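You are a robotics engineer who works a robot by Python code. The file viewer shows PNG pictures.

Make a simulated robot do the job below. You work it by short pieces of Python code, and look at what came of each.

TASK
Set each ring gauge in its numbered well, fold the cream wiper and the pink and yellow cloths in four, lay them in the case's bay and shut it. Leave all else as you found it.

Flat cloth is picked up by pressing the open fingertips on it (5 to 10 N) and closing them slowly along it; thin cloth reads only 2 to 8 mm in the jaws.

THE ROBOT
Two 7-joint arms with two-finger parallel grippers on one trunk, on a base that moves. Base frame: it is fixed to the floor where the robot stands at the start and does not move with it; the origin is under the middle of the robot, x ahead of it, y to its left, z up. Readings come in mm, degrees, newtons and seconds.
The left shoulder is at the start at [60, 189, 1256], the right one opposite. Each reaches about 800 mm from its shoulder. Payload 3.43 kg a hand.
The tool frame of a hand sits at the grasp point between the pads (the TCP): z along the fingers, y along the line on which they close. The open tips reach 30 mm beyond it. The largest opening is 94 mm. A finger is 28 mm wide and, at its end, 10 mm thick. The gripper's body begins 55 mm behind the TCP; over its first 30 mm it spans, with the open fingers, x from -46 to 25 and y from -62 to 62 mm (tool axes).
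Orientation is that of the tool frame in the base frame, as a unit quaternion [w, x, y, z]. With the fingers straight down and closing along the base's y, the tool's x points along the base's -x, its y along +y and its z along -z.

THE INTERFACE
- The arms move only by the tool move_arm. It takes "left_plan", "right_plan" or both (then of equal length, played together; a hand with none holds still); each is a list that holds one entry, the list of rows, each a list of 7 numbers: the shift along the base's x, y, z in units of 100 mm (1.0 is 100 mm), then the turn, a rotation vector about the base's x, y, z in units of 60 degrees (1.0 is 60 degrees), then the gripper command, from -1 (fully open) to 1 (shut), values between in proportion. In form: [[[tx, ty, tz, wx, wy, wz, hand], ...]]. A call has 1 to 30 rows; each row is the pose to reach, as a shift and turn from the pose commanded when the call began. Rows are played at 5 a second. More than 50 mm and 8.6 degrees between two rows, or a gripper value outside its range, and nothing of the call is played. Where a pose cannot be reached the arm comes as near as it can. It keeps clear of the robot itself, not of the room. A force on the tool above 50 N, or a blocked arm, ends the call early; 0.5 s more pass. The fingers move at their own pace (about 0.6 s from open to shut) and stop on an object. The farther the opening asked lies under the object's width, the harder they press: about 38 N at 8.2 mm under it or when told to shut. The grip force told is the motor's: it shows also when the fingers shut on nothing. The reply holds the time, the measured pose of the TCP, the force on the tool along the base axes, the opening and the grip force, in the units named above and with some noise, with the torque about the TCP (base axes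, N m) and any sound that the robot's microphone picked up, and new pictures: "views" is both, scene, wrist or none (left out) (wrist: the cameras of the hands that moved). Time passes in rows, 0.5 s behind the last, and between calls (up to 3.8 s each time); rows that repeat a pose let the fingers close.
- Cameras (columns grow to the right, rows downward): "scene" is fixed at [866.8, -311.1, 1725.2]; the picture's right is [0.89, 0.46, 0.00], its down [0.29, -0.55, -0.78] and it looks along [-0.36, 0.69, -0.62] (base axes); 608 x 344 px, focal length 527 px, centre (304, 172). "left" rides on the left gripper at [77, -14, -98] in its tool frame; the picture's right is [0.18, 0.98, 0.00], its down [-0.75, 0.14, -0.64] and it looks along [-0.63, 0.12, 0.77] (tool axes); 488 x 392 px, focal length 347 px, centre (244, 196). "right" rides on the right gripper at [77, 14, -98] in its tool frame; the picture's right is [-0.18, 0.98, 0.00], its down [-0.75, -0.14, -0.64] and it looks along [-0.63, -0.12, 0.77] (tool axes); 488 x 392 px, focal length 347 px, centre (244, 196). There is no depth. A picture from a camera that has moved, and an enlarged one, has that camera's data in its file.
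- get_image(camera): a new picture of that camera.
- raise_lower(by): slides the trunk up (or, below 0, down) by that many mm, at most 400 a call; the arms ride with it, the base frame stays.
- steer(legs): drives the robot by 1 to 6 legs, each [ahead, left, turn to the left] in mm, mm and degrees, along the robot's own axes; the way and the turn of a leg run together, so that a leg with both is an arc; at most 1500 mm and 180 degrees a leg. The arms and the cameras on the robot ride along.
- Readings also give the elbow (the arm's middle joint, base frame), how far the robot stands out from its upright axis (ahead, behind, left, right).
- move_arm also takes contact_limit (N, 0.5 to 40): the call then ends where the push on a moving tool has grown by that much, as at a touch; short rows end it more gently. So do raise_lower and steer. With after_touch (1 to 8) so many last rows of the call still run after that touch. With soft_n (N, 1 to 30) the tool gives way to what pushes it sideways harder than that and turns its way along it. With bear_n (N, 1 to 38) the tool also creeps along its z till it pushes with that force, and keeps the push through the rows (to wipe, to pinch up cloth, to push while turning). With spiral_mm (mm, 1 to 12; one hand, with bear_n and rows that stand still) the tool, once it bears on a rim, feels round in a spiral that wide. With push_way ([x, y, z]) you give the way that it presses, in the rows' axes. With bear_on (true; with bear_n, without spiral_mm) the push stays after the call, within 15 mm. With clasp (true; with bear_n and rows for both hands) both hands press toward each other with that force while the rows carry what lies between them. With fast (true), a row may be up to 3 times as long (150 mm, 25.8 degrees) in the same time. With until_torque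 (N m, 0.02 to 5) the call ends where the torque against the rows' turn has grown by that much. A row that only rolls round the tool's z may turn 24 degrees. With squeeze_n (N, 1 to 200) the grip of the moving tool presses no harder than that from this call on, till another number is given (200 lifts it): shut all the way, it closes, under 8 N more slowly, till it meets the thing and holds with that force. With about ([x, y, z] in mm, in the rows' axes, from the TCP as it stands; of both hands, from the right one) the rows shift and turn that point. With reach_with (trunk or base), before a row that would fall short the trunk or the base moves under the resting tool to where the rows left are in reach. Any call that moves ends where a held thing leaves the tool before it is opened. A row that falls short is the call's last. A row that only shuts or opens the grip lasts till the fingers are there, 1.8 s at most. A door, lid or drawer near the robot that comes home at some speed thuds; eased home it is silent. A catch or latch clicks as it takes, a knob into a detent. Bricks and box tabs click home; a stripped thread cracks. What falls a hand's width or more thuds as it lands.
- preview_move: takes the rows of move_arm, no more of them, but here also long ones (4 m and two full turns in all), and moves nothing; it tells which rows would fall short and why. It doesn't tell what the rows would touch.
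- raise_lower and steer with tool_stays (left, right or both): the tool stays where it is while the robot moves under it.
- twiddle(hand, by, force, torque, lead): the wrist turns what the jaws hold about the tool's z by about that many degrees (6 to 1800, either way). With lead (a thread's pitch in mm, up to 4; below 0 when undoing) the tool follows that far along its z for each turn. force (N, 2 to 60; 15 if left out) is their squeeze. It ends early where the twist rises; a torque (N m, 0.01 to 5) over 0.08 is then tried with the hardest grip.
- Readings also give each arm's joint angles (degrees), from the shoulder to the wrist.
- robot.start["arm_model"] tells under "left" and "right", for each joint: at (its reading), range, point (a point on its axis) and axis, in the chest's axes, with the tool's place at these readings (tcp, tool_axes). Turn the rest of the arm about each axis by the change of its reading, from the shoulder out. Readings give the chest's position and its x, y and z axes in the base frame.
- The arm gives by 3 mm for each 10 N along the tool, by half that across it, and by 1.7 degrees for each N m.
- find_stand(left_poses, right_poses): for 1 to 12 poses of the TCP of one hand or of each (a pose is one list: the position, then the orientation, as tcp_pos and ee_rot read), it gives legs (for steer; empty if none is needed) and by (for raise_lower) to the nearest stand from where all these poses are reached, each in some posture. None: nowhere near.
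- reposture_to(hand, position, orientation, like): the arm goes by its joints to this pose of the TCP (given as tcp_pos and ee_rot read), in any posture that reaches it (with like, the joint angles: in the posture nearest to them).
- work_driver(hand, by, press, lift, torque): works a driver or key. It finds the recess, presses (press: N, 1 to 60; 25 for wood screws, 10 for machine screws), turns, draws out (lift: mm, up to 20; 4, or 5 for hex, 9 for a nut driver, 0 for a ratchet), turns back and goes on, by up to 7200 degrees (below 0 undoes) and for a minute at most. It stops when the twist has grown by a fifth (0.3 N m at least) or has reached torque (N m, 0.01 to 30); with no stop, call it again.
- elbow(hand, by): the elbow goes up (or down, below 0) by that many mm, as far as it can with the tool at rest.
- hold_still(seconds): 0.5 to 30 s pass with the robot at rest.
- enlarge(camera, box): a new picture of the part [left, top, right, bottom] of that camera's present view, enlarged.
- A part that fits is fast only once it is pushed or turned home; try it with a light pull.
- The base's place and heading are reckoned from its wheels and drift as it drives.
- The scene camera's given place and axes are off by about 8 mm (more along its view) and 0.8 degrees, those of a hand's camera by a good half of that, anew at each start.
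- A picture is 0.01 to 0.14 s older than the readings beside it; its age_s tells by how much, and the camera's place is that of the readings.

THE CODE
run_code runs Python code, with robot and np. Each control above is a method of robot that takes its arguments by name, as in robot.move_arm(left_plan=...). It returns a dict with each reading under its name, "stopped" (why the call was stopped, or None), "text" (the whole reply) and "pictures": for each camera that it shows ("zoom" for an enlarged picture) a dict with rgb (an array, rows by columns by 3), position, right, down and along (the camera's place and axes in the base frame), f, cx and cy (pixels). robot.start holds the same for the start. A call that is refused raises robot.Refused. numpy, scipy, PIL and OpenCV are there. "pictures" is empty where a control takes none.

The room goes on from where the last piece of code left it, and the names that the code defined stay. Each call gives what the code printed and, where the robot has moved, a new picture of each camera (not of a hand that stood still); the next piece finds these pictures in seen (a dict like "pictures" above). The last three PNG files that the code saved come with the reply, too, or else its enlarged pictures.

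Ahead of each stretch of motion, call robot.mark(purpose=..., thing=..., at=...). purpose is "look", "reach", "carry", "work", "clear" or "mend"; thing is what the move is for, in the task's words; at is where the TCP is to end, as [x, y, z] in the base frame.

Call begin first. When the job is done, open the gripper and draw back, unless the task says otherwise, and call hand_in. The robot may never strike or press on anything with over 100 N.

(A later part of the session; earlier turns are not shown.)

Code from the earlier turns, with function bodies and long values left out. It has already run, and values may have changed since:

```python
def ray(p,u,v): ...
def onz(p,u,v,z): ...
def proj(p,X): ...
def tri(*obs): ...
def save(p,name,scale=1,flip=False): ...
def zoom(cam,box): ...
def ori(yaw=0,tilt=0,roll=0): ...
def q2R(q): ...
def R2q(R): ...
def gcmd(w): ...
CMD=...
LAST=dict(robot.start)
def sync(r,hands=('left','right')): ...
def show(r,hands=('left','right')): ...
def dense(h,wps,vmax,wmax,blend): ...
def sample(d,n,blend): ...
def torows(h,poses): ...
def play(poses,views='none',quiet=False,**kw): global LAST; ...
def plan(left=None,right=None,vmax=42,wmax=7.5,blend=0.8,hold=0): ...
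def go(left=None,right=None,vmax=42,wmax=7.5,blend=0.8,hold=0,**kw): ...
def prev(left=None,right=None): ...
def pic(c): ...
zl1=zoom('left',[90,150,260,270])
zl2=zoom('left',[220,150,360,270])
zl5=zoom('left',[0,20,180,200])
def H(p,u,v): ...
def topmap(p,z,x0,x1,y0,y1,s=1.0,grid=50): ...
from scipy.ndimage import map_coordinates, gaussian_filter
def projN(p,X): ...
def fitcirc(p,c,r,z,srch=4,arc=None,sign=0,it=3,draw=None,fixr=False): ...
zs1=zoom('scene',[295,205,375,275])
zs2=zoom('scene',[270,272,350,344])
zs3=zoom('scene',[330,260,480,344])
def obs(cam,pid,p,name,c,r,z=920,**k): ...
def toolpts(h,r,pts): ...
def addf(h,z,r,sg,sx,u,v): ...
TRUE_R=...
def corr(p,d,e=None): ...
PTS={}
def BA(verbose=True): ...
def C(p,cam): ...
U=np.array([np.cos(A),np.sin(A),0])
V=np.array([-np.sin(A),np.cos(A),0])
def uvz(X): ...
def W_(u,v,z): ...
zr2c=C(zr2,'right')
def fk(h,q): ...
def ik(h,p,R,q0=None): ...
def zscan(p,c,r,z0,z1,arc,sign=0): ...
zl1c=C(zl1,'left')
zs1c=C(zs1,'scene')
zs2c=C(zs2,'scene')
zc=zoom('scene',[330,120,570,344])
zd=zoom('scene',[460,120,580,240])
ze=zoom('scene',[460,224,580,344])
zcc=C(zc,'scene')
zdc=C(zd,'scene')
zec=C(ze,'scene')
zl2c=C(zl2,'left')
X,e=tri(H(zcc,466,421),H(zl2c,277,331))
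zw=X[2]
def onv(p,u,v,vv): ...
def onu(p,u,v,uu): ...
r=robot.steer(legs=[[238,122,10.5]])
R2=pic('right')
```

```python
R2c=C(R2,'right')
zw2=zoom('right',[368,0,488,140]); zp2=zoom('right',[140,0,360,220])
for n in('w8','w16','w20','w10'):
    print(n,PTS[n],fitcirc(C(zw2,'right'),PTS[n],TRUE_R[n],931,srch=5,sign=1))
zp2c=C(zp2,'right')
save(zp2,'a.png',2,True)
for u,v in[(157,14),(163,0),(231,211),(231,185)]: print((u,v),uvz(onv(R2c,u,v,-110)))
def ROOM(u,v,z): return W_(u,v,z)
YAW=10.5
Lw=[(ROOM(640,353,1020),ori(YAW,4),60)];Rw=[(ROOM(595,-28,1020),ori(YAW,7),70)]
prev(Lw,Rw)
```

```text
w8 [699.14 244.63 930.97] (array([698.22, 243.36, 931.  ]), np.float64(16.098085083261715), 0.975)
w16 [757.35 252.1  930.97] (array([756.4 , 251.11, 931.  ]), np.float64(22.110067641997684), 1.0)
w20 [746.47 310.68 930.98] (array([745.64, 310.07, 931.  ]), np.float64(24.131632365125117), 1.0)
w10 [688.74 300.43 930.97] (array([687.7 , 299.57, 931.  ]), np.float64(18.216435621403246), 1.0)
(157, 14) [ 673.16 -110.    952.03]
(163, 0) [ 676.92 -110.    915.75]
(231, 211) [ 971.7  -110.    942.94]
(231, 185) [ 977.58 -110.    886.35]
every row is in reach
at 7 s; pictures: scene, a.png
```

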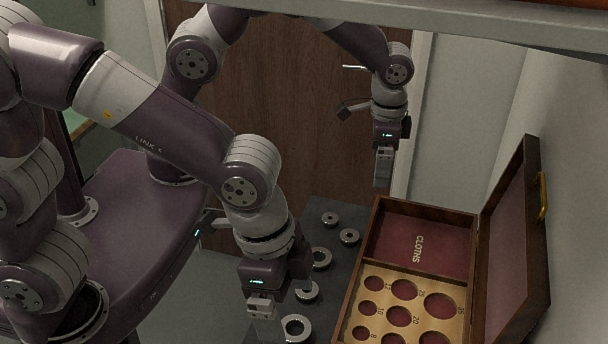

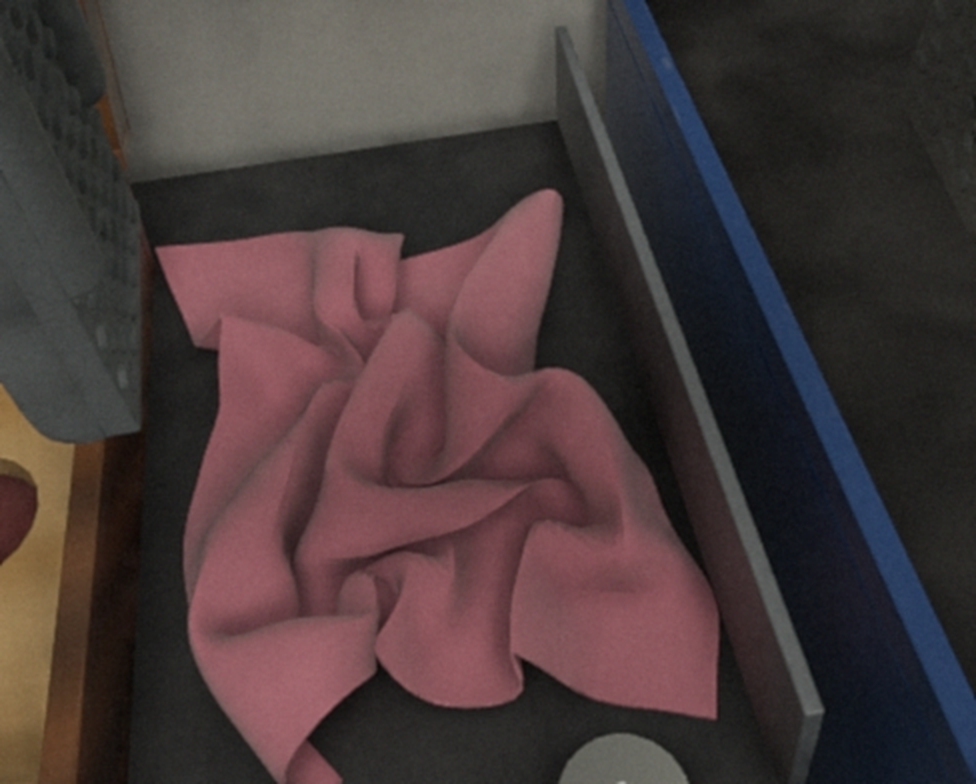

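```python
robot.mark(purpose='reach',thing='ring gauges 25 and 16',at=ROOM(595,-28,1020).tolist())
r=go(Lw,Rw,views='wrist')
def zoomat(cam,X,half=45,P=None):
    P=P or C(pic(cam),cam); c=proj(P,X);d=(np.array(X)-P['position'])@P['along'];hw=max(41,half*P['f']/d*1.245);hh=hw/1.245
    Hh,Ww=P['rgb'].shape[:2]
    x0=float(np.clip(c[0]-hw,0,max(0,Ww-2*hw)));y0=float(np.clip(c[1]-hh,0,max(0,Hh-2*hh)))
    return C(zoom(cam,[x0,y0,min(Ww,x0+2*hw),min(Hh,y0+2*hh)]),cam)
def meas(cam,n,X=None,P=None,srch=4,rec=None,z=None,arc=None):
    X=PTS[n] if X is None else X
    zp=zoomat(cam,X,TRUE_R[n]+12,P);dr=zp['rgb'].copy();z=X[2] if z is None else z
    c,rr,q=fitcirc(zp,X,TRUE_R[n],z,srch=srch,sign=(1 if n[0]=='w' else -1),draw=dr,arc=arc)
    hgt=zp['position'][2]-z
    print(cam,n,'room',uvz(c),'d',(uvz(c)-uvz(X))[:2],'r',round(rr,2),'z_by_r',round(zp['position'][2]-hgt*TRUE_R[n]/rr,1),'q',round(q,2))
    return c,dr
ims=[]
for cam,n in(('left','r16'),('left','r30'),('right','r25'),('right','r8'),('right','r10')):
    c,dr=meas(cam,n);ims.append(dr)
save(np.hstack(ims[:3]),'a.png')
```

```text
t 8.9 stopped: None
  left [565.5, 464.0, 1019.7] [0.034, -0.093, 0.995, 0.003] F [0.0, -0.1, 0.1] w 59.8 g 0.0 J [10.6, 16.2, 17.7, 116.0, 1.7, 26.3, -12.5] E [396.0, 399.9, 1441.9]
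  right [590.6, 81.0, 1019.5] [0.06, -0.091, 0.994, 0.004] F [-0.2, 0.1, -0.1] w 69.1 g 0.0 J [-12.5, 10.3, 16.5, 130.2, -6.2, 16.3, 18.7] E [438.1, 22.0, 1459.2]
  > left joints allow a turn about the tool's z of: [160.0, -180.0]
  > right joints allow a turn about the tool's z of: [150.0, -190.0]
left r16 room [653.03 351.78 921.75] d [-1.19 -1.02] r 20.82 z_by_r 920.0 q 1.0
left r30 room [606.45 272.87 921.47] d [-0.86 -0.46] r 27.35 z_by_r 920.4 q 1.0
right r25 room [602.78 -30.68 921.27] d [ 0.21 -2.32] r 25.34 z_by_r 920.1 q 1.0
right r8 room [662.   -12.46 921.78] d [-0.11 -2.47] r 15.06 z_by_r 922.5 q 1.0
right r10 room [679.04 -65.39 921.92] d [-0.06 -2.06] r 16.94 z_by_r 921.3 q 0.99
at 9 s; pictures: scene, right, left, a.png
```

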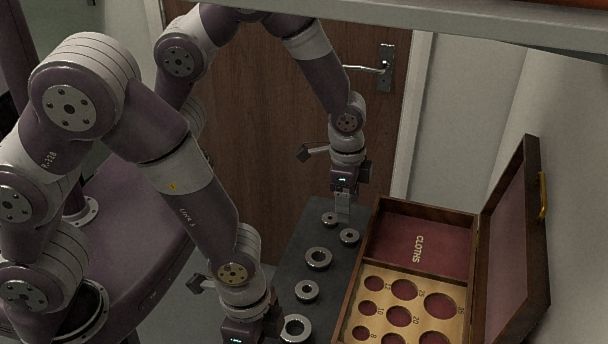

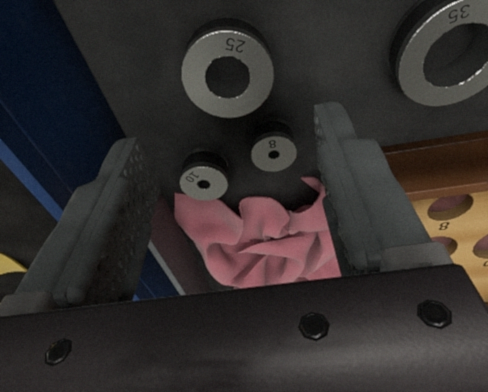

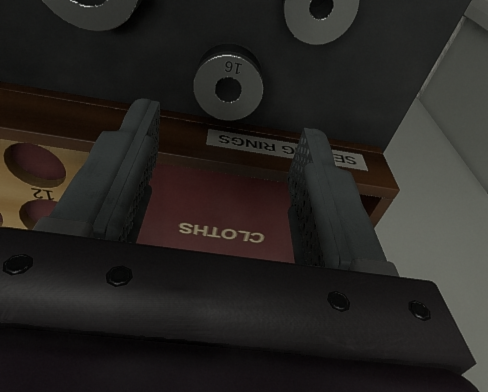

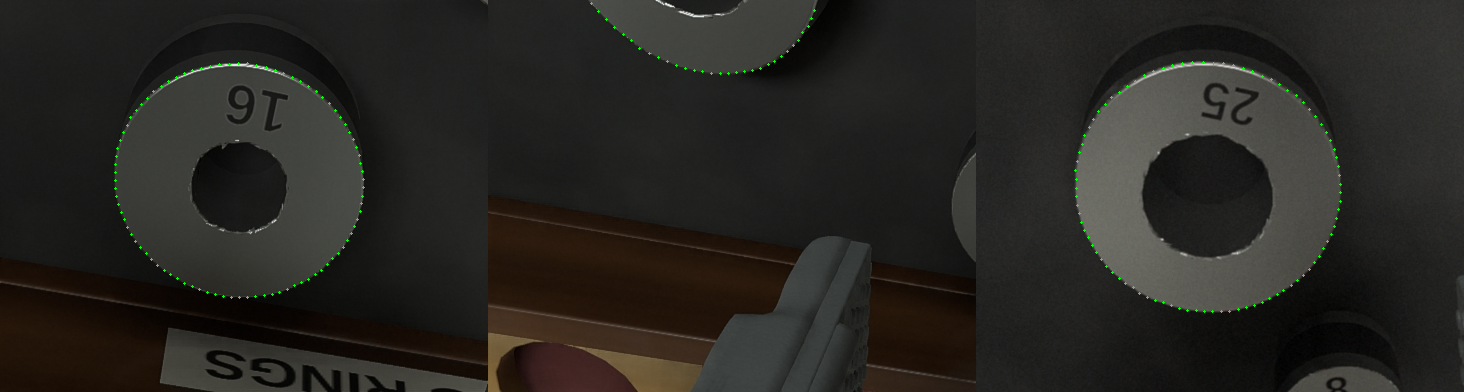

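```python
def tz(R): return R.apply([0,0,1.])
def tcp_for_tip(tip,R): return np.array(tip,float)-30*tz(R)
UP=np.array([0,0,1.])
RP={'r16':ROOM(653,351.8,921.3),'r25':ROOM(602.8,-30.7,921.3),'r8':ROOM(662,-12.5,921.5),'r10':ROOM(679,-65.4,921.5)}
OL=ori(YAW,4);OR=ori(YAW,7)
gl=tcp_for_tip(RP['r16']-9*UP,OL);gr=tcp_for_tip(RP['r25']-8.7*UP,OR)
robot.mark(purpose='reach',thing='ring gauges 25 and 16',at=gr.tolist())
r=go([(gl+35*UP,OL,58),(gl,OL,58,25)],[(gr+35*UP,OR,68),(gr,OR,68,25)],blend=0.5)
if not r['stopped']:
    r=play({'left':[(gl,OL,42-9)]*2,'right':[(gr,OR,51-9)]*2},views='wrist')
    GR={'left':r,'right':r}
    for cam,n in(('left','r16'),('right','r25')):
        zp=zoomat(cam,RP[n],45);save(zp,cam+'.png',1.5)
```

```text
t 10.7 stopped: None
  left [576.6, 464.3, 941.9] [0.033, -0.093, 0.995, 0.002] F [0.0, 0.0, 0.2] w 57.0 g 0.0 J [10.0, 27.3, 23.2, 110.6, 2.9, 15.1, -13.1] E [449.0, 418.1, 1392.0]
  right [594.8, 79.4, 942.5] [0.061, -0.091, 0.994, 0.003] F [0.1, -0.2, -0.1] w 69.1 g 0.0 J [-11.9, 15.5, 34.4, 119.1, -23.3, 4.6, 35.5] E [489.0, 41.9, 1406.1]
  > left joints allow a turn about the tool's z of: [160.0, -180.0]
  > right joints allow a turn about the tool's z of: [150.0, -340.0]
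t 11.5 stopped: None
  left [576.6, 464.3, 942.0] [0.033, -0.093, 0.995, 0.002] F [-0.1, -0.2, 0.0] w 41.6 g 32.6 J [10.0, 27.3, 23.1, 110.6, 2.9, 15.2, -13.1] E [449.0, 418.1, 1392.0]
  right [594.7, 79.5, 942.9] [0.06, -0.091, 0.994, 0.002] F [-0.7, 0.1, -0.3] w 50.6 g 32.1 J [-12.0, 15.7, 34.0, 119.2, -23.1, 4.8, 35.3] E [490.1, 42.1, 1406.1]
  > left joints allow a turn about the tool's z of: [160.0, -180.0]
  > right joints allow a turn about the tool's z of: [150.0, -340.0]
at 12 s; pictures: scene, right, left, left.png, right.png
```

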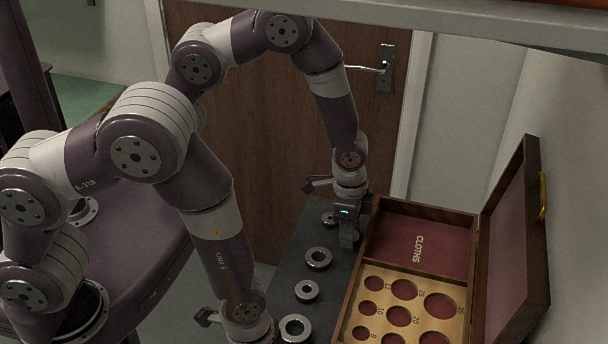

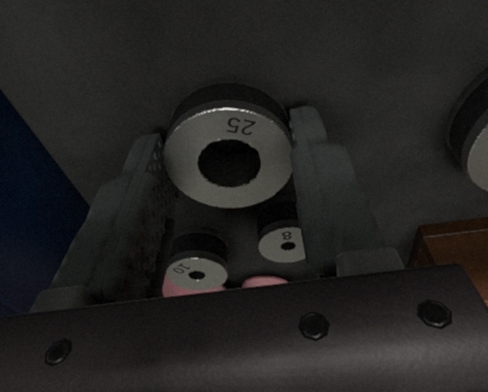

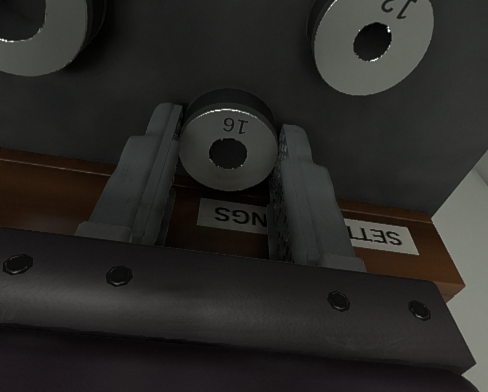

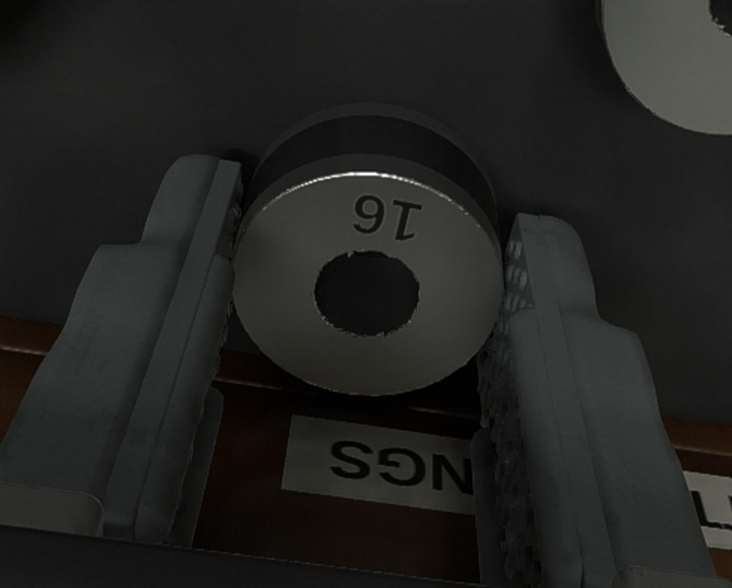

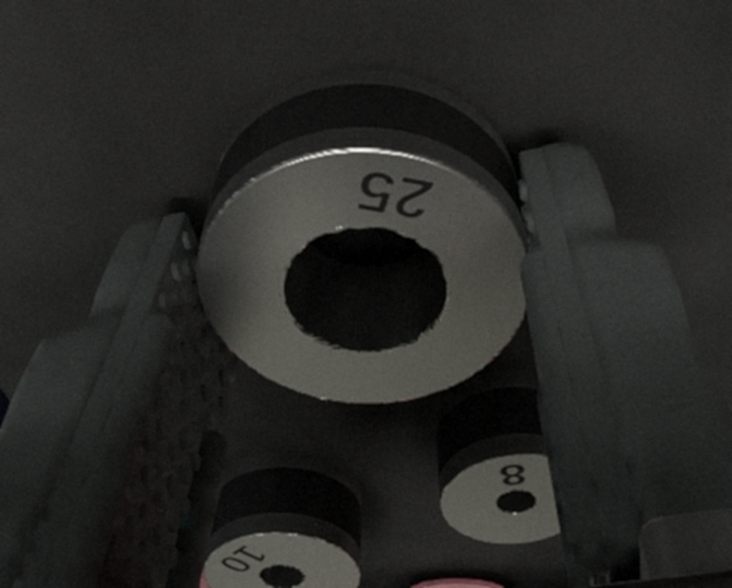

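```python
def held(cam,n,guess,r):
    """ring top centre in told frame, from the bore and rim"""
    zp=zoomat(cam,guess,TRUE_R[n]+10);dr=zp['rgb'].copy()
    c,rr,q=fitcirc(zp,guess,TRUE_R[n],guess[2],srch=2.5,sign=-1,draw=dr)
    cb,rb,qb=fitcirc(zp,guess,int(n[1:])/2,guess[2],srch=2.5,sign=1,draw=dr)
    loc=q2R(r[cam+'_ee_rot']).inv().apply(c-np.array(r[cam+'_tcp_pos']))
    print(cam,n,'held rim',uvz(c),round(rr,2),round(q,2),'bore',uvz(cb),round(rb,2),round(qb,2),'tool',loc)
    return c,dr
cl,_=held('left','r16',RP['r16'],r);cr,_=held('right','r25',RP['r25'],r)
OFF={'left':cl-np.array(r['left_tcp_pos']),'right':cr-np.array(r['right_tcp_pos'])}
PTS['w30']=ROOM(860,130,931)
def over(h,n,zbot,w=None):
    t=(PTS['w'+n[1:]] if w is None else w).copy();t[2]=zbot+22
    return t-OFF[h]
hv=over('right','r25',975)
robot.mark(purpose='carry',thing='ring gauge 25',at=over('right','r25',921).tolist())
r=go([(gl+70*UP,None,None,30),(gl+80*UP,None,None,3)],[(gr+70*UP,None,None,30),(hv+10*UP-30*U-30*V,None,None),(hv,None,None,30)],views='wrist')
c,dr=held('right','r25',np.array(r['right_tcp_pos'])+OFF['right'],r)
ims=[dr]
for n in('w12','w10'): 
    c,dr=meas('right',n);ims.append(dr)
c,dr=meas('right','w25',arc=(130,250));ims.append(dr)
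save(np.vstack([np.hstack(ims[:2]),np.hstack(ims[2:])]),'a.png')
```

```text
left r16 held rim [653.14 352.04 921.3 ] 20.93 0.89 bore [653.11 351.96 921.3 ] 8.06 0.97 tool [-0.21  0.64 20.76]
right r25 held rim [602.63 -30.76 921.3 ] 25.35 0.88 bore [602.67 -30.74 921.3 ] 12.51 0.98 tool [-0.79 -0.4  21.85]
!!  right off by 20.3
t 14.5 stopped: None
  left [576.2, 464.9, 1021.4] [0.033, -0.093, 0.995, 0.002] F [0.2, 0.1, -2.1] w 41.6 g 32.8 J [10.0, 17.1, 17.6, 113.6, 1.6, 27.9, -11.7] E [401.0, 400.1, 1438.9]
  right [719.9, 357.3, 1022.6] [0.062, -0.092, 0.994, 0.004] F [-0.2, -0.1, -2.7] w 50.6 g 32.4 J [-34.6, 56.5, -2.1, 64.7, -5.2, 55.1, 37.8] E [515.0, 171.1, 1328.9]
  > right hand out of reach, approached as far as the arm can: row 12 (row 12: joint 6 at its end (1 is at the shoulder); short by 12.0 mm and 0.0 degrees)
  > left joints allow a turn about the tool's z of: [160.0, -180.0]
  > right joints allow a turn about the tool's z of: [130.0, -210.0]
right r25 held rim [ 776.08  219.51 1001.  ] 25.34 0.73 bore [ 776.08  219.56 1001.  ] 12.68 0.83 tool [-0.42 -0.54 21.82]
right w12 room [731.32 227.08 930.97] d [-0.61 -3.58] r 20.09 z_by_r 931.7 q 1.0
right w10 room [731.48 166.19 930.97] d [-0.48 -3.7 ] r 17.93 z_by_r 930.3 q 1.0
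right w25 room [789.96 229.93 930.97] d [-0.54 -3.61] r 26.63 z_by_r 931.8 q 1.0
at 15 s; pictures: scene, right, left, a.png
```

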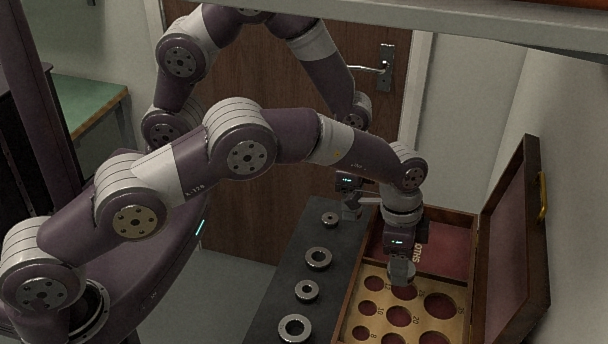

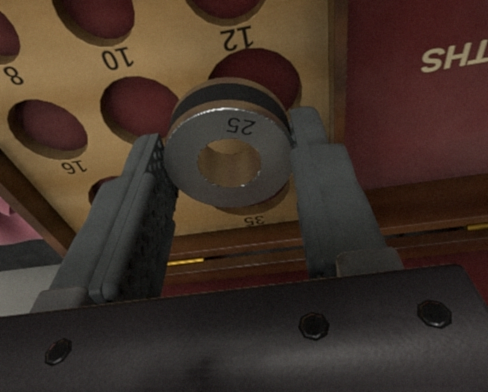

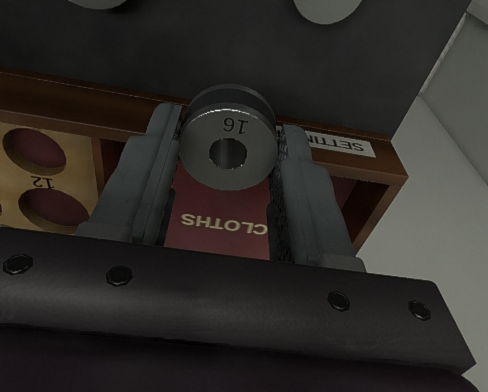

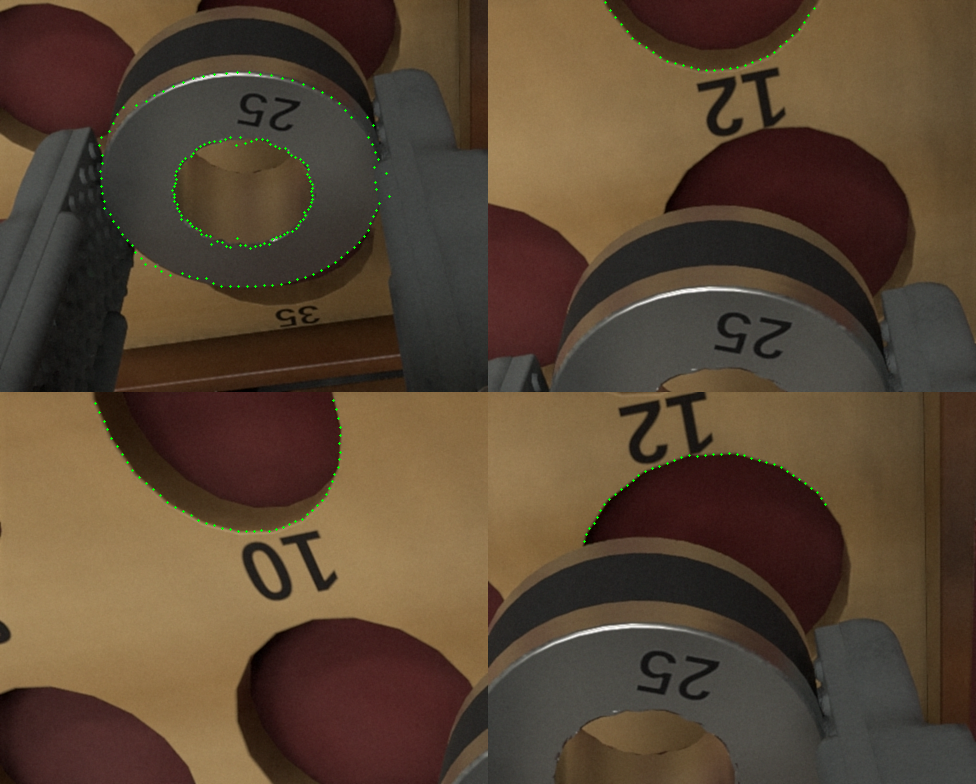

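```python
sync(r,['right']);CMD['right']['R']=OR
OFF['right']=ROOM(776.08,219.53,1001)-np.array(r['right_tcp_pos'])
w25=ROOM(789.96,229.93,931)
for zb in(950,940,933,921):
    print(zb,robot.preview_move(right_plan=[torows('right',[(over('right','r25',zb,w25),OR,42)])])['text'])
print(uvz(np.array(r['chest position'])))
```

```text
950 right hand would fall short: row 1 (row 1: joint 6 at its end (1 is at the shoulder); short by 10.0 mm and 0.0 degrees; the last pose is in reach with the trunk moved by 50.0 mm; with reach_with the robot looks for a place from which the rows are in reach)
940 every row is in reach
933 every row is in reach
921 every row is in reach
[ 247.67  101.67 1176.6 ]
at 15 s; pictures: scene
```

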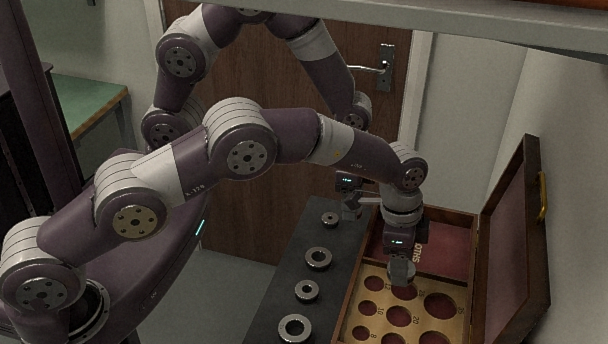

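```python
r=go(right=[(over('right','r25',940,w25)-2*U,OR,None,25),(over('right','r25',935,w25),OR,None,8)],views='wrist')
c,dr=held('right','r25',np.array(r['right_tcp_pos'])+OFF['right'],r)
ims=[dr]
c2,dr=meas('right','w20',X=PTS['w20']-0.5*U-3.6*V,arc=(120,400));ims.append(dr)
save(np.hstack(ims),'a.png')
```

```text
t 16.4 stopped: None
  right [732.2, 369.4, 978.8] [0.062, -0.091, 0.994, 0.004] F [-0.3, 0.3, -2.3] w 50.6 g 32.1 J [-34.6, 64.4, -2.2, 57.6, -5.3, 54.4, 37.9] E [527.9, 184.1, 1289.0]
  > right joints allow a turn about the tool's z of: [130.0, -210.0]
right r25 held rim [790.7  229.14 957.2 ] 25.47 0.77 bore [790.61 229.24 957.2 ] 12.52 1.0 tool [-0.74 -0.56 21.86]
right w20 room [790.02 164.98 930.98] d [-0.06 -0.86] r 24.08 z_by_r 931.4 q 0.88
at 16 s; pictures: scene, right, a.png
```

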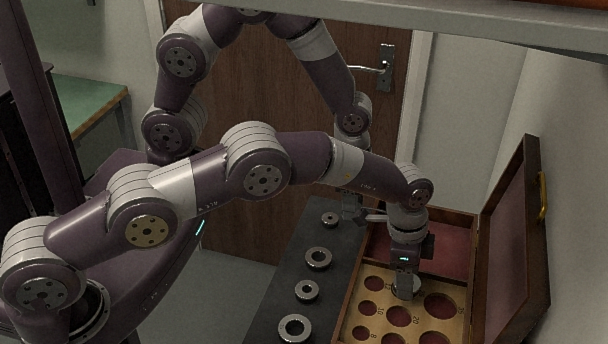

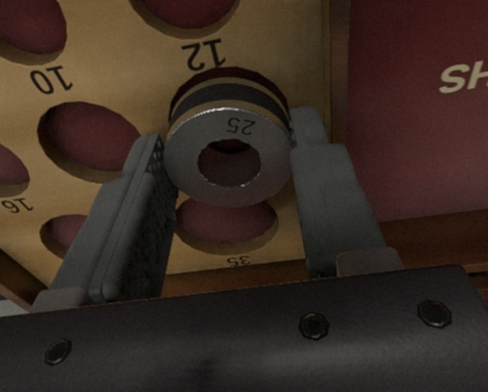

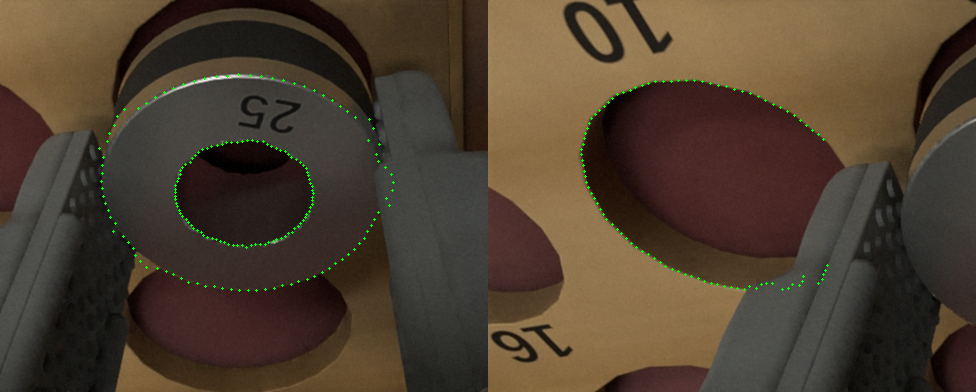

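```python
def seat(h,corrxy,dz,lim=6):
    p=CMD[h]['p']+corrxy;R=CMD[h]['R'];w=CMD[h]['w']
    n=int(np.ceil(dz/3.5));ps=[(p-UP*dz*(i+1)/n,R,w) for i in range(n)]
    z0=LAST[h+'_tcp_pos'][2]
    r=play({h:ps},contact_limit=lim)
    print('ring bottom z',r[h+'_tcp_pos'][2]+OFF[h][2]-22)
    return r
r=seat('right',-0.7*U-0.1*V,17)
```

```text
t 18.1 stopped: stopped in row 5 (right hand): the force on the tool changed by as much as was asked; the commanded pose now lies on the row's line, as far along as the tool got
  right [731.3, 368.8, 967.0] [0.062, -0.091, 0.994, 0.007] F [-1.0, 0.2, -2.4] w 50.6 g 32.2 J [-34.5, 65.1, -1.4, 57.7, -5.0, 52.8, 37.8] E [530.1, 185.1, 1283.0]
  > right joints allow a turn about the tool's z of: [130.0, -210.0]
  > stopped in row 5 (right hand): the force on the tool changed by as much as was asked; the commanded pose now lies on the row's line, as far along as the tool got
ring bottom z 923.4
at 18 s; pictures: scene, right
```

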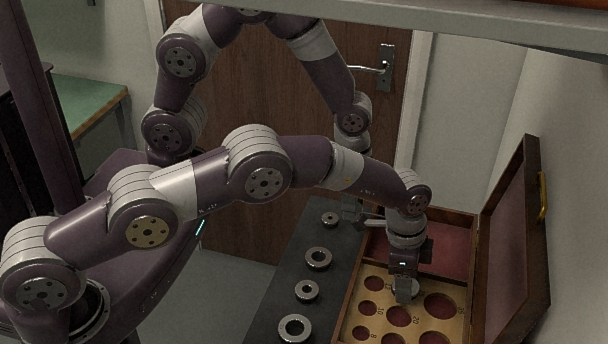

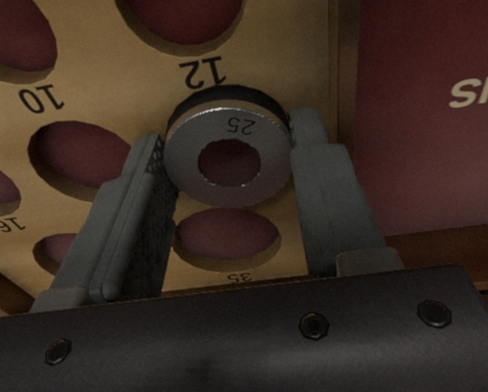

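```python
robot.mark(purpose='clear',thing='ring gauge 25',at=(CMD['right']['p']+40*UP).tolist())
p=CMD['right']['p'].copy()
r=play({'right':[(p-1.0*UP,OR,57),(p-1.0*UP,OR,57)]},quiet=True)
OR=ori(YAW,4)
gr=tcp_for_tip(RP['r8']-9*UP,OR)
robot.mark(purpose='reach',thing='ring gauge 8',at=gr.tolist())
pl=plan(right=[(p+30*UP-2*U,None,57,22),(p+55*UP-30*U-30*V,ori(YAW,7),57),(gr+75*UP,OR,42),(gr+40*UP,OR,42,30)])
hl=over('left','r16',975,PTS['w16']-1*U-0.7*V)
pL=plan(left=[(hl+8*UP-25*U+35*V,None,None),(hl,None,None,30)])
n0=5
Lp=[(CMD['left']['p'],CMD['left']['R'],CMD['left']['w'])]*n0+pL['left'];Rp=pl['right']
Rp=Rp+[Rp[-1]]*(len(Lp)-len(Rp));Lp=Lp+[Lp[-1]]*(len(Rp)-len(Lp))
print([int(np.linalg.norm((a[0]-b[0])[:2])) for a,b in zip(Lp,Rp)])
print(robot.preview_move(left_plan=[torows('left',Lp)],right_plan=[torows('right',Rp)])['text'])
```

```text
[182, 181, 184, 200, 226, 244, 244, 246, 245, 227, 202, 185, 177, 176]
every row is in reach
at 19 s; pictures: scene, right
```

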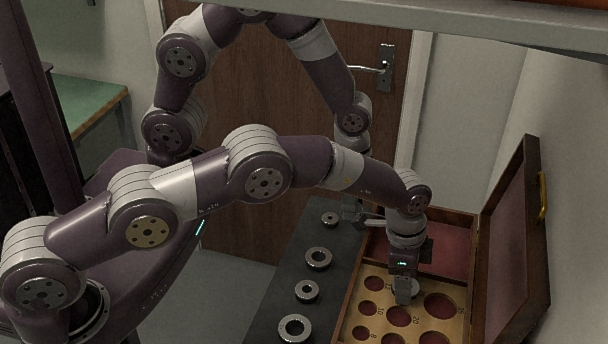

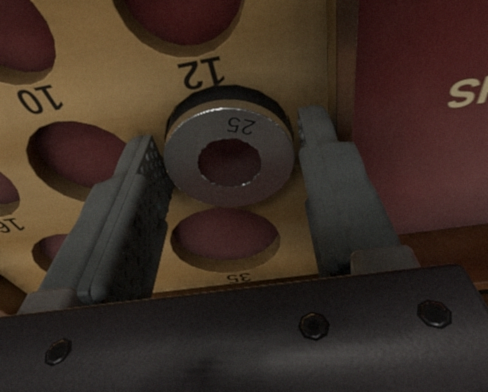

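```python
robot.mark(purpose='carry',thing='ring gauge 16 (right hand reaches for ring gauge 8)',at=hl.tolist())
r=play({'left':Lp,'right':Rp},views='wrist')
ims=[]
c8,dr=meas('right','r8',X=RP['r8']);ims.append(dr)
c10,dr=meas('right','r10',X=RP['r10']);ims.append(dr)
cl,dr=held('left','r16',np.array(r['left_tcp_pos'])+OFF['left'],r);ims.append(dr)
cw,dr=meas('left','w16',arc=(130,250));ims.append(dr)
_=meas('left','w8');_=meas('left','w20',arc=(20,250))
save(np.vstack([np.hstack(ims[:2]),np.hstack(ims[2:])]),'a.png')
```

```text
t 22.7 stopped: None
  left [755.9, 249.9, 1016.7] [0.033, -0.093, 0.995, 0.002] F [0.1, 0.0, -2.0] w 41.6 g 32.7 J [-21.6, 46.8, 6.1, 73.1, -1.7, 50.3, 22.4] E [505.0, 292.0, 1354.1]
  right [651.6, 108.6, 981.4] [0.034, -0.09, 0.995, 0.003] F [-0.3, 0.2, -0.1] w 41.8 g 0.0 J [-12.3, 24.1, 18.0, 112.3, -2.5, 21.6, 15.3] E [498.9, 47.1, 1416.1]
  > left joints allow a turn about the tool's z of: [190.0, -150.0]
  > right joints allow a turn about the tool's z of: [150.0, -180.0]
right r8 room [661.75 -12.87 921.5 ] d [-0.25 -0.37] r 15.04 z_by_r 921.8 q 1.0
right r10 room [679.17 -65.68 921.5 ] d [ 0.17 -0.28] r 17.11 z_by_r 922.4 q 0.68
left r16 held rim [789.94 107.99 996.  ] 20.82 0.78 bore [789.92 107.89 996.  ] 8.2 0.97 tool [ 0.21  0.07 20.73]
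left w16 room [788.66 109.48 930.97] d [-1.95 -0.39] r 21.81 z_by_r 929.4 q 1.0
left w8 room [602.74  89.74 930.97] d [-129.28  -23.39] r 148.32 z_by_r 1093.4 q 0.75
left w20 room [788.71 168.68 930.98] d [-1.87 -0.76] r 23.96 z_by_r 930.7 q 1.0
at 23 s; pictures: scene, right, left, a.png
```

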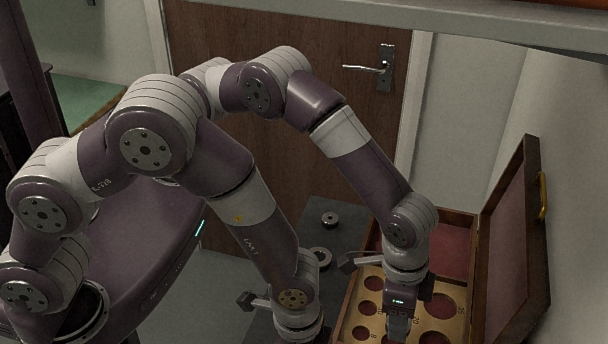

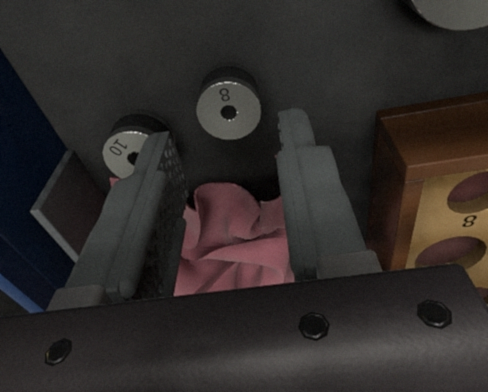

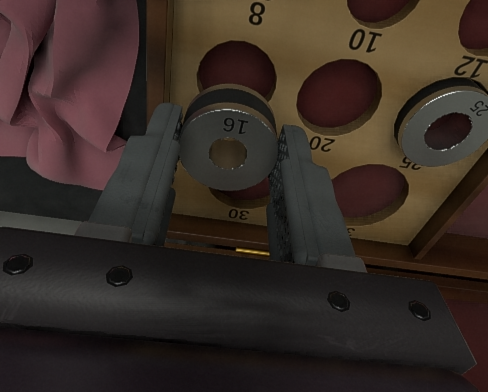

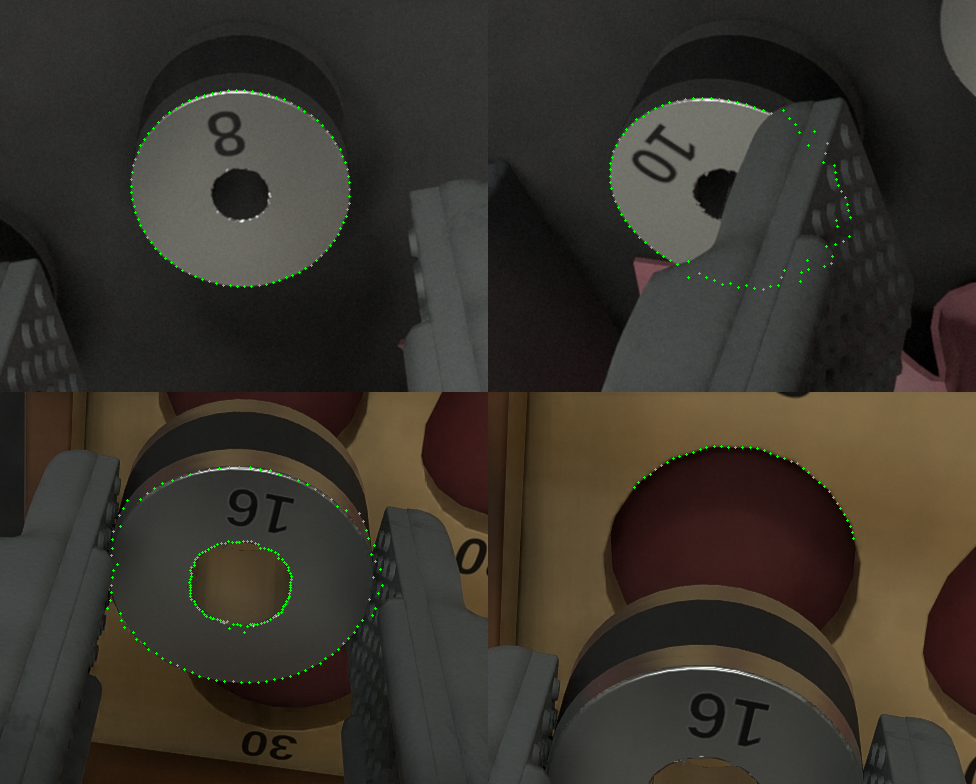

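```python
Lc=C(r['pictures']['left'],'left');Rc=C(r['pictures']['right'],'right')
print('right wall foot',uvz(onz(Lc,173,60,931)),uvz(onz(Lc,171,100,931)),'top',uvz(onz(Lc,165,60,945)))
print('upstand',[uvz(onz(Rc,u,v,z)) for u,v,z in[(70,150,900),(75,152,900),(30,210,950),(37,211,950)]])
OFF['left']=cl-np.array(r['left_tcp_pos'])
w16=ROOM(788.7,109.2,931)
gr=tcp_for_tip(c8-9*UP,OR)
r=go([(over('left','r16',950,w16),None,None,25),(over('left','r16',935,w16),None,None,15)],[(gr+12*UP,OR,42,25),(gr,OR,42,15)],views='wrist')
cl,dr=held('left','r16',np.array(r['left_tcp_pos'])+OFF['left'],r)
cw,dr2=meas('left','w20',X=PTS['w20']-1.9*U-0.7*V,arc=(0,200))
save(np.hstack([dr,dr2]),'a.png')
```

```text
right wall foot [783.56  74.38 931.  ] [807.17  74.44 931.  ] top [778.08  72.45 945.  ]
upstand [array([ 679.41, -111.98,  900.  ]), array([ 681.31, -109.89,  900.  ]), array([ 677.73, -112.97,  950.  ]), array([ 679.03, -110.16,  950.  ])]
t 24.0 stopped: None
  left [754.8, 250.5, 976.8] [0.033, -0.093, 0.995, 0.002] F [0.0, -0.1, -2.1] w 41.6 g 32.5 J [-21.6, 49.8, 8.2, 72.9, -1.8, 45.4, 22.5] E [516.0, 290.0, 1334.1]
  right [650.5, 108.3, 942.1] [0.035, -0.09, 0.995, 0.003] F [-0.1, -0.2, 0.0] w 41.8 g 0.0 J [-12.3, 29.1, 21.0, 110.4, -3.6, 15.6, 16.4] E [521.0, 56.9, 1391.2]
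  > left joints allow a turn about the tool's z of: [190.0, -150.0]
  > right joints allow a turn about the tool's z of: [150.0, -190.0]
left r16 held rim [789.1  109.12 956.1 ] 20.91 0.72 bore [789.05 109.02 956.1 ] 8.03 0.98 tool [ 0.08  0.41 20.74]
left w20 room [788.47 168.25 930.98] d [-0.21 -0.5 ] r 23.99 z_by_r 930.9 q 0.96
at 24 s; pictures: scene, right, left, a.png
```

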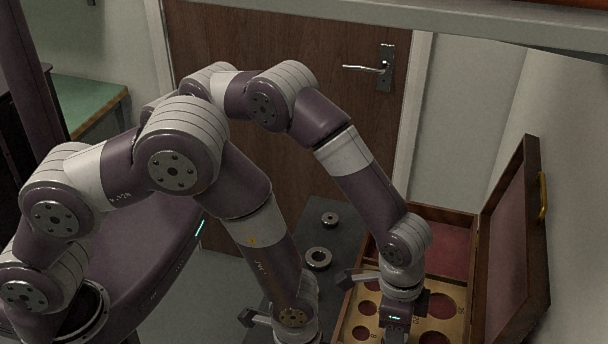

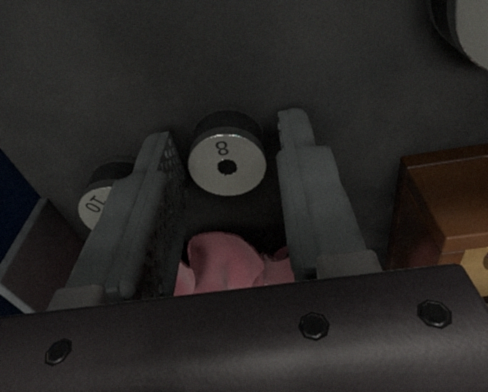

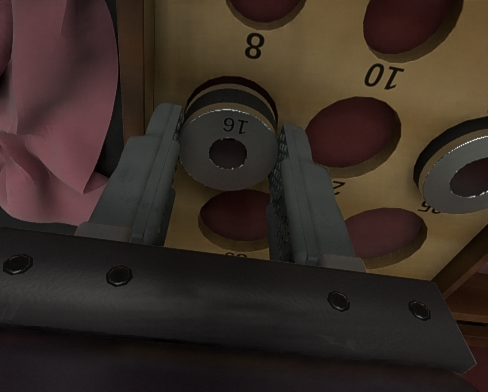

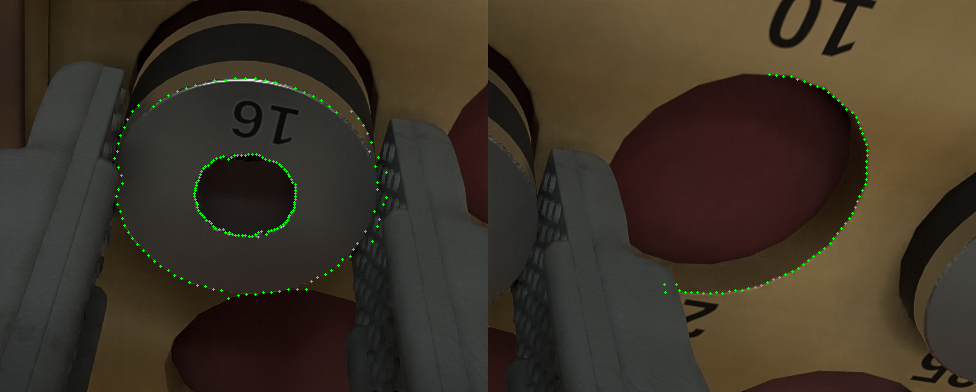

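```python
r=seat('left',-0.55*U-0.3*V,16)
zb=r['left_tcp_pos'][2]+OFF['left'][2]-22
if zb<925:
    p=CMD['left']['p'].copy()
    robot.mark(purpose='clear',thing='ring gauge 16 (right hand grips ring gauge 8)',at=(p+40*UP).tolist())
    r=play({'left':[(p,OL,46)]*2,'right':[(gr,OR,21)]*2},views='wrist')
    cr,dr=held('right','r8',c8,r);OFF['right']=cr-np.array(r['right_tcp_pos'])
```

```text
t 25.8 stopped: stopped in row 5 (left hand): the force on the tool changed by as much as was asked; the commanded pose now lies on the row's line, as far along as the tool got
  left [754.3, 250.8, 964.5] [0.033, -0.093, 0.995, 0.002] F [0.7, -0.3, -0.2] w 41.6 g 32.4 J [-21.5, 50.9, 8.8, 72.7, -1.9, 44.0, 22.6] E [519.0, 289.1, 1327.1]
  > left joints allow a turn about the tool's z of: [190.0, -150.0]
  > stopped in row 5 (left hand): the force on the tool changed by as much as was asked; the commanded pose now lies on the row's line, as far along as the tool got
ring bottom z 921.8
t 26.2 stopped: None
  left [754.3, 250.0, 964.6] [0.036, -0.092, 0.995, 0.004] F [0.1, -0.1, 0.2] w 46.4 g 0.1 J [-21.7, 50.6, 9.0, 73.0, -2.4, 43.4, 23.1] E [517.9, 289.1, 1327.9]
  right [650.2, 108.7, 942.2] [0.034, -0.09, 0.995, 0.003] F [0.0, 0.1, 0.0] w 29.3 g 31.3 J [-12.4, 29.1, 20.9, 110.4, -3.4, 15.6, 16.2] E [521.0, 56.9, 1391.2]
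  > left joints allow a turn about the tool's z of: [190.0, -150.0]
  > right joints allow a turn about the tool's z of: [150.0, -190.0]
right r8 held rim [661.4  -12.06 921.5 ] 15.1 0.79 bore [661.46 -12.01 921.5 ] 3.98 1.0 tool [-0.86 -0.44 20.81]
at 26 s; pictures: scene, right, left, 129_zoom.png
```

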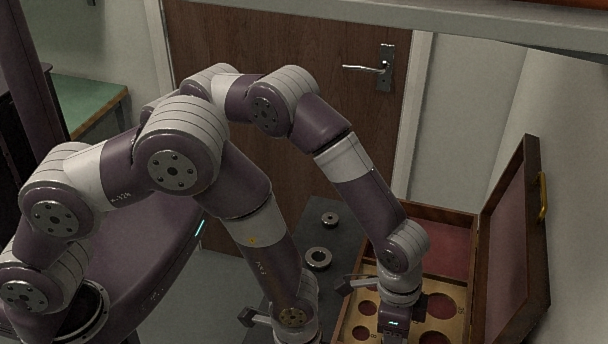

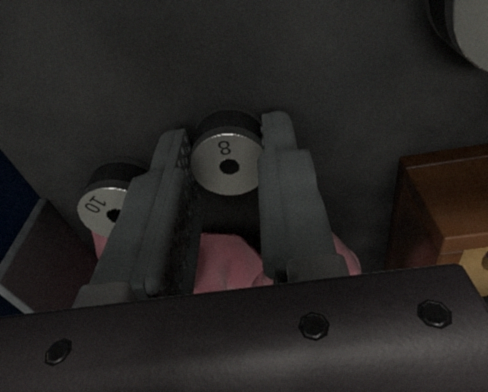

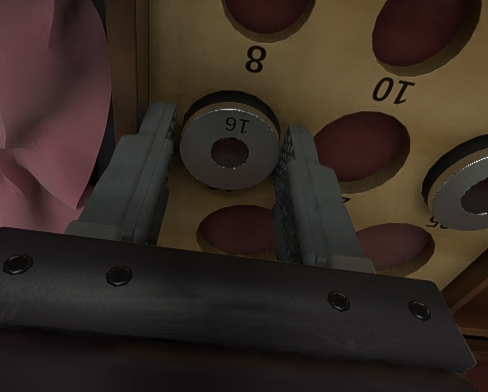

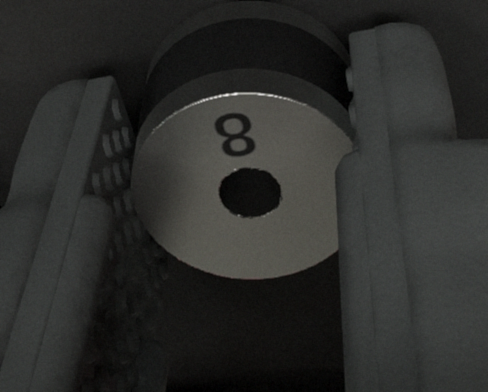

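```python
def cur(h): return (CMD[h]['p'],CMD[h]['R'],CMD[h]['w'])
def both(Lw,Rw,dL=0,dR=0,mind=150,check=True,**kw):
    Lp=[cur('left')]*dL+plan(left=Lw)['left'];Rp=[cur('right')]*dR+plan(right=Rw)['right']
    Rp=Rp+[Rp[-1]]*(len(Lp)-len(Rp));Lp=Lp+[Lp[-1]]*(len(Rp)-len(Lp))
    d=[int(np.linalg.norm((a[0]-b[0])[:2])) for a,b in zip(Lp,Rp)];print('gap',d)
    if min(d)<mind: raise Exception('too near')
    if check:
        t=robot.preview_move(left_plan=[torows('left',Lp[:30])],right_plan=[torows('right',Rp[:30])])['text']
        if 'every row is in reach' not in t: raise Exception(t)
    return play({'left':Lp,'right':Rp},**kw)
RP['r12']=PTS['r12']-1.1*U-0.9*V
OL=ori(YAW,2);gl=tcp_for_tip(RP['r12']-9.5*UP,OL)
p=CMD['left']['p'].copy();w8=ROOM(731.5,110,931)
robot.mark(purpose='carry',thing='ring gauge 8 (left hand reaches for ring gauge 12)',at=over('right','r8',921,w8).tolist())
r=both([(p+30*UP,None,46,22),(p+55*UP-25*U+35*V,None,48),(gl+75*UP,OL,56),(gl+35*UP,OL,56,30)],
       [(gr+65*UP,None,None,30),(over('right','r8',968,w8),None,None),(over('right','r8',935,w8),None,None,22)],dR=2,views='wrist')
cr,dr=held('right','r8',np.array(r['right_tcp_pos'])+OFF['right'],r)
cw,dr2=meas('right','w10',X=PTS['w10']-0.5*U-3.5*V,arc=(-30,230))
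c12,dr3=meas('left','r12',X=RP['r12'])
save(np.hstack([dr,dr2,dr3]),'a.png')
```

```text
gap [176, 177, 183, 197, 212, 212, 210, 216, 239, 276, 303, 310, 310]
t 30.0 stopped: None
  left [516.5, 493.3, 977.5] [0.018, -0.091, 0.996, 0.003] F [0.0, -0.1, 0.0] w 55.4 g 0.1 J [18.8, 15.4, 26.4, 117.7, 1.5, 18.2, -20.8] E [397.1, 426.9, 1425.0]
  right [696.2, 242.6, 977.2] [0.034, -0.09, 0.995, 0.004] F [-0.2, 0.2, -1.0] w 29.3 g 31.8 J [-25.6, 40.8, 11.3, 87.7, -2.8, 36.6, 28.4] E [518.9, 119.0, 1367.0]
  > left joints allow a turn about the tool's z of: [150.0, -190.0]
  > right joints allow a turn about the tool's z of: [140.0, -200.0]
right r8 held rim [730.98 111.   956.5 ] 15.1 0.78 bore [730.99 111.04 956.5 ] 3.99 1.0 tool [-0.81 -0.7  20.8 ]
right w10 room [731.42 167.14 930.97] d [-0.04  0.75] r 18.19 z_by_r 932.4 q 1.0
left r12 room [598.68 391.25 921.6 ] d [-0.03 -0.39] r 18.87 z_by_r 920.5 q 1.0
at 30 s; pictures: scene, right, left, a.png
```

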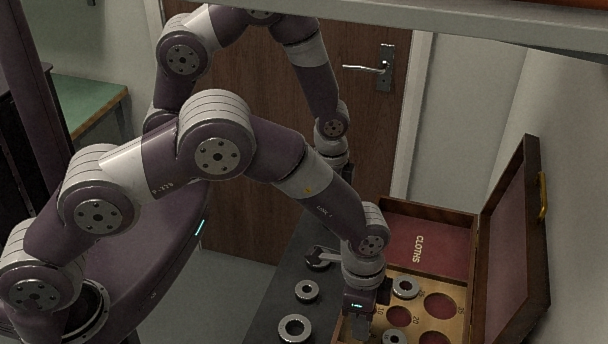

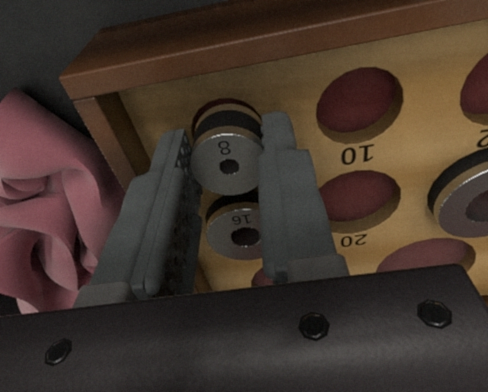

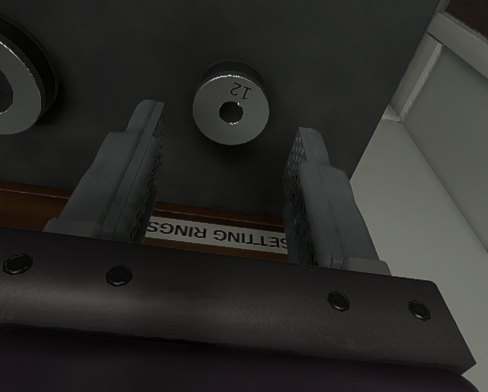

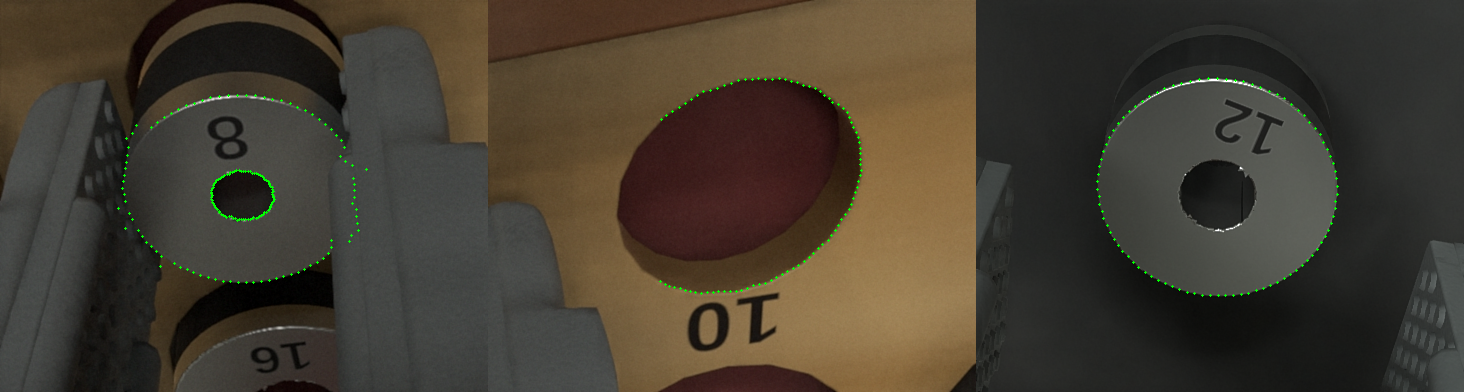

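```python
r=seat('right',0.5*U-0.6*V,16)
zb=r['right_tcp_pos'][2]+OFF['right'][2]-22
if zb<925:
    p=CMD['right']['p'].copy()
    gl=tcp_for_tip(c12-9.7*UP,OL);gr=tcp_for_tip(c10-9*UP,OR)
    robot.mark(purpose='reach',thing='ring gauges 12 and 10',at=gl.tolist())
    Rp=[(p,OR,37)]*2;CW=CMD['right']['w'];CMD['right']['w']=37
    Rp+=plan(right=[(p+32*UP,None,37,22),(p+48*UP-20*U-45*V,None,40),(gr+68*UP,OR,44),(gr+35*UP,OR,44,30)])['right'];CMD['right']['w']=CW
    Lp=plan(left=[(gl+12*UP,OL,56,25),(gl,OL,56,12)])['left'];Lp+=[(gl,OL,56)]+[(gl,OL,29)]*(len(Rp)-len(Lp)-1)
    r=play({'left':Lp,'right':Rp},views='wrist')
    cl,dr=held('left','r12',c12,r);OFF['left']=cl-np.array(r['left_tcp_pos'])
    c10,dr2=meas('right','r10',X=c10)
    save(np.hstack([dr,dr2]),'a.png')
```

```text
t 31.7 stopped: stopped in row 5 (right hand): the force on the tool changed by as much as was asked; the commanded pose now lies on the row's line, as far along as the tool got
  right [697.8, 241.8, 965.2] [0.034, -0.09, 0.995, 0.004] F [0.6, 0.0, -0.1] w 29.3 g 32.0 J [-25.4, 42.1, 11.9, 87.1, -2.8, 35.3, 28.2] E [523.8, 120.9, 1360.1]
  > right joints allow a turn about the tool's z of: [140.0, -200.0]
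  > stopped in row 5 (right hand): the force on the tool changed by as much as was asked; the commanded pose now lies on the row's line, as far along as the tool got
ring bottom z 922.5
t 34.4 stopped: None
  left [516.1, 492.3, 942.5] [0.017, -0.09, 0.996, 0.002] F [0.4, -0.1, 0.1] w 37.0 g 37.9 J [18.8, 20.4, 29.5, 115.5, 2.7, 12.6, -22.1] E [418.9, 438.9, 1401.0]
  right [677.0, 58.3, 977.7] [0.035, -0.091, 0.995, 0.002] F [-0.2, -0.1, 0.2] w 44.2 g 0.0 J [-3.0, 24.5, 20.1, 109.0, -0.8, 22.3, 4.3] E [514.0, 17.9, 1410.0]
  > left joints allow a turn about the tool's z of: [150.0, -190.0]
  > right joints allow a turn about the tool's z of: [160.0, -170.0]
left r12 held rim [597.75 390.6  921.6 ] 18.87 0.82 bore [597.79 390.56 921.6 ] 6.01 0.99 tool [ 0.14  0.58 20.91]
right r10 room [678.79 -66.31 921.5 ] d [-0.38 -0.63] r 17.03 z_by_r 921.8 q 1.0
at 34 s; pictures: scene, right, left, a.png
```

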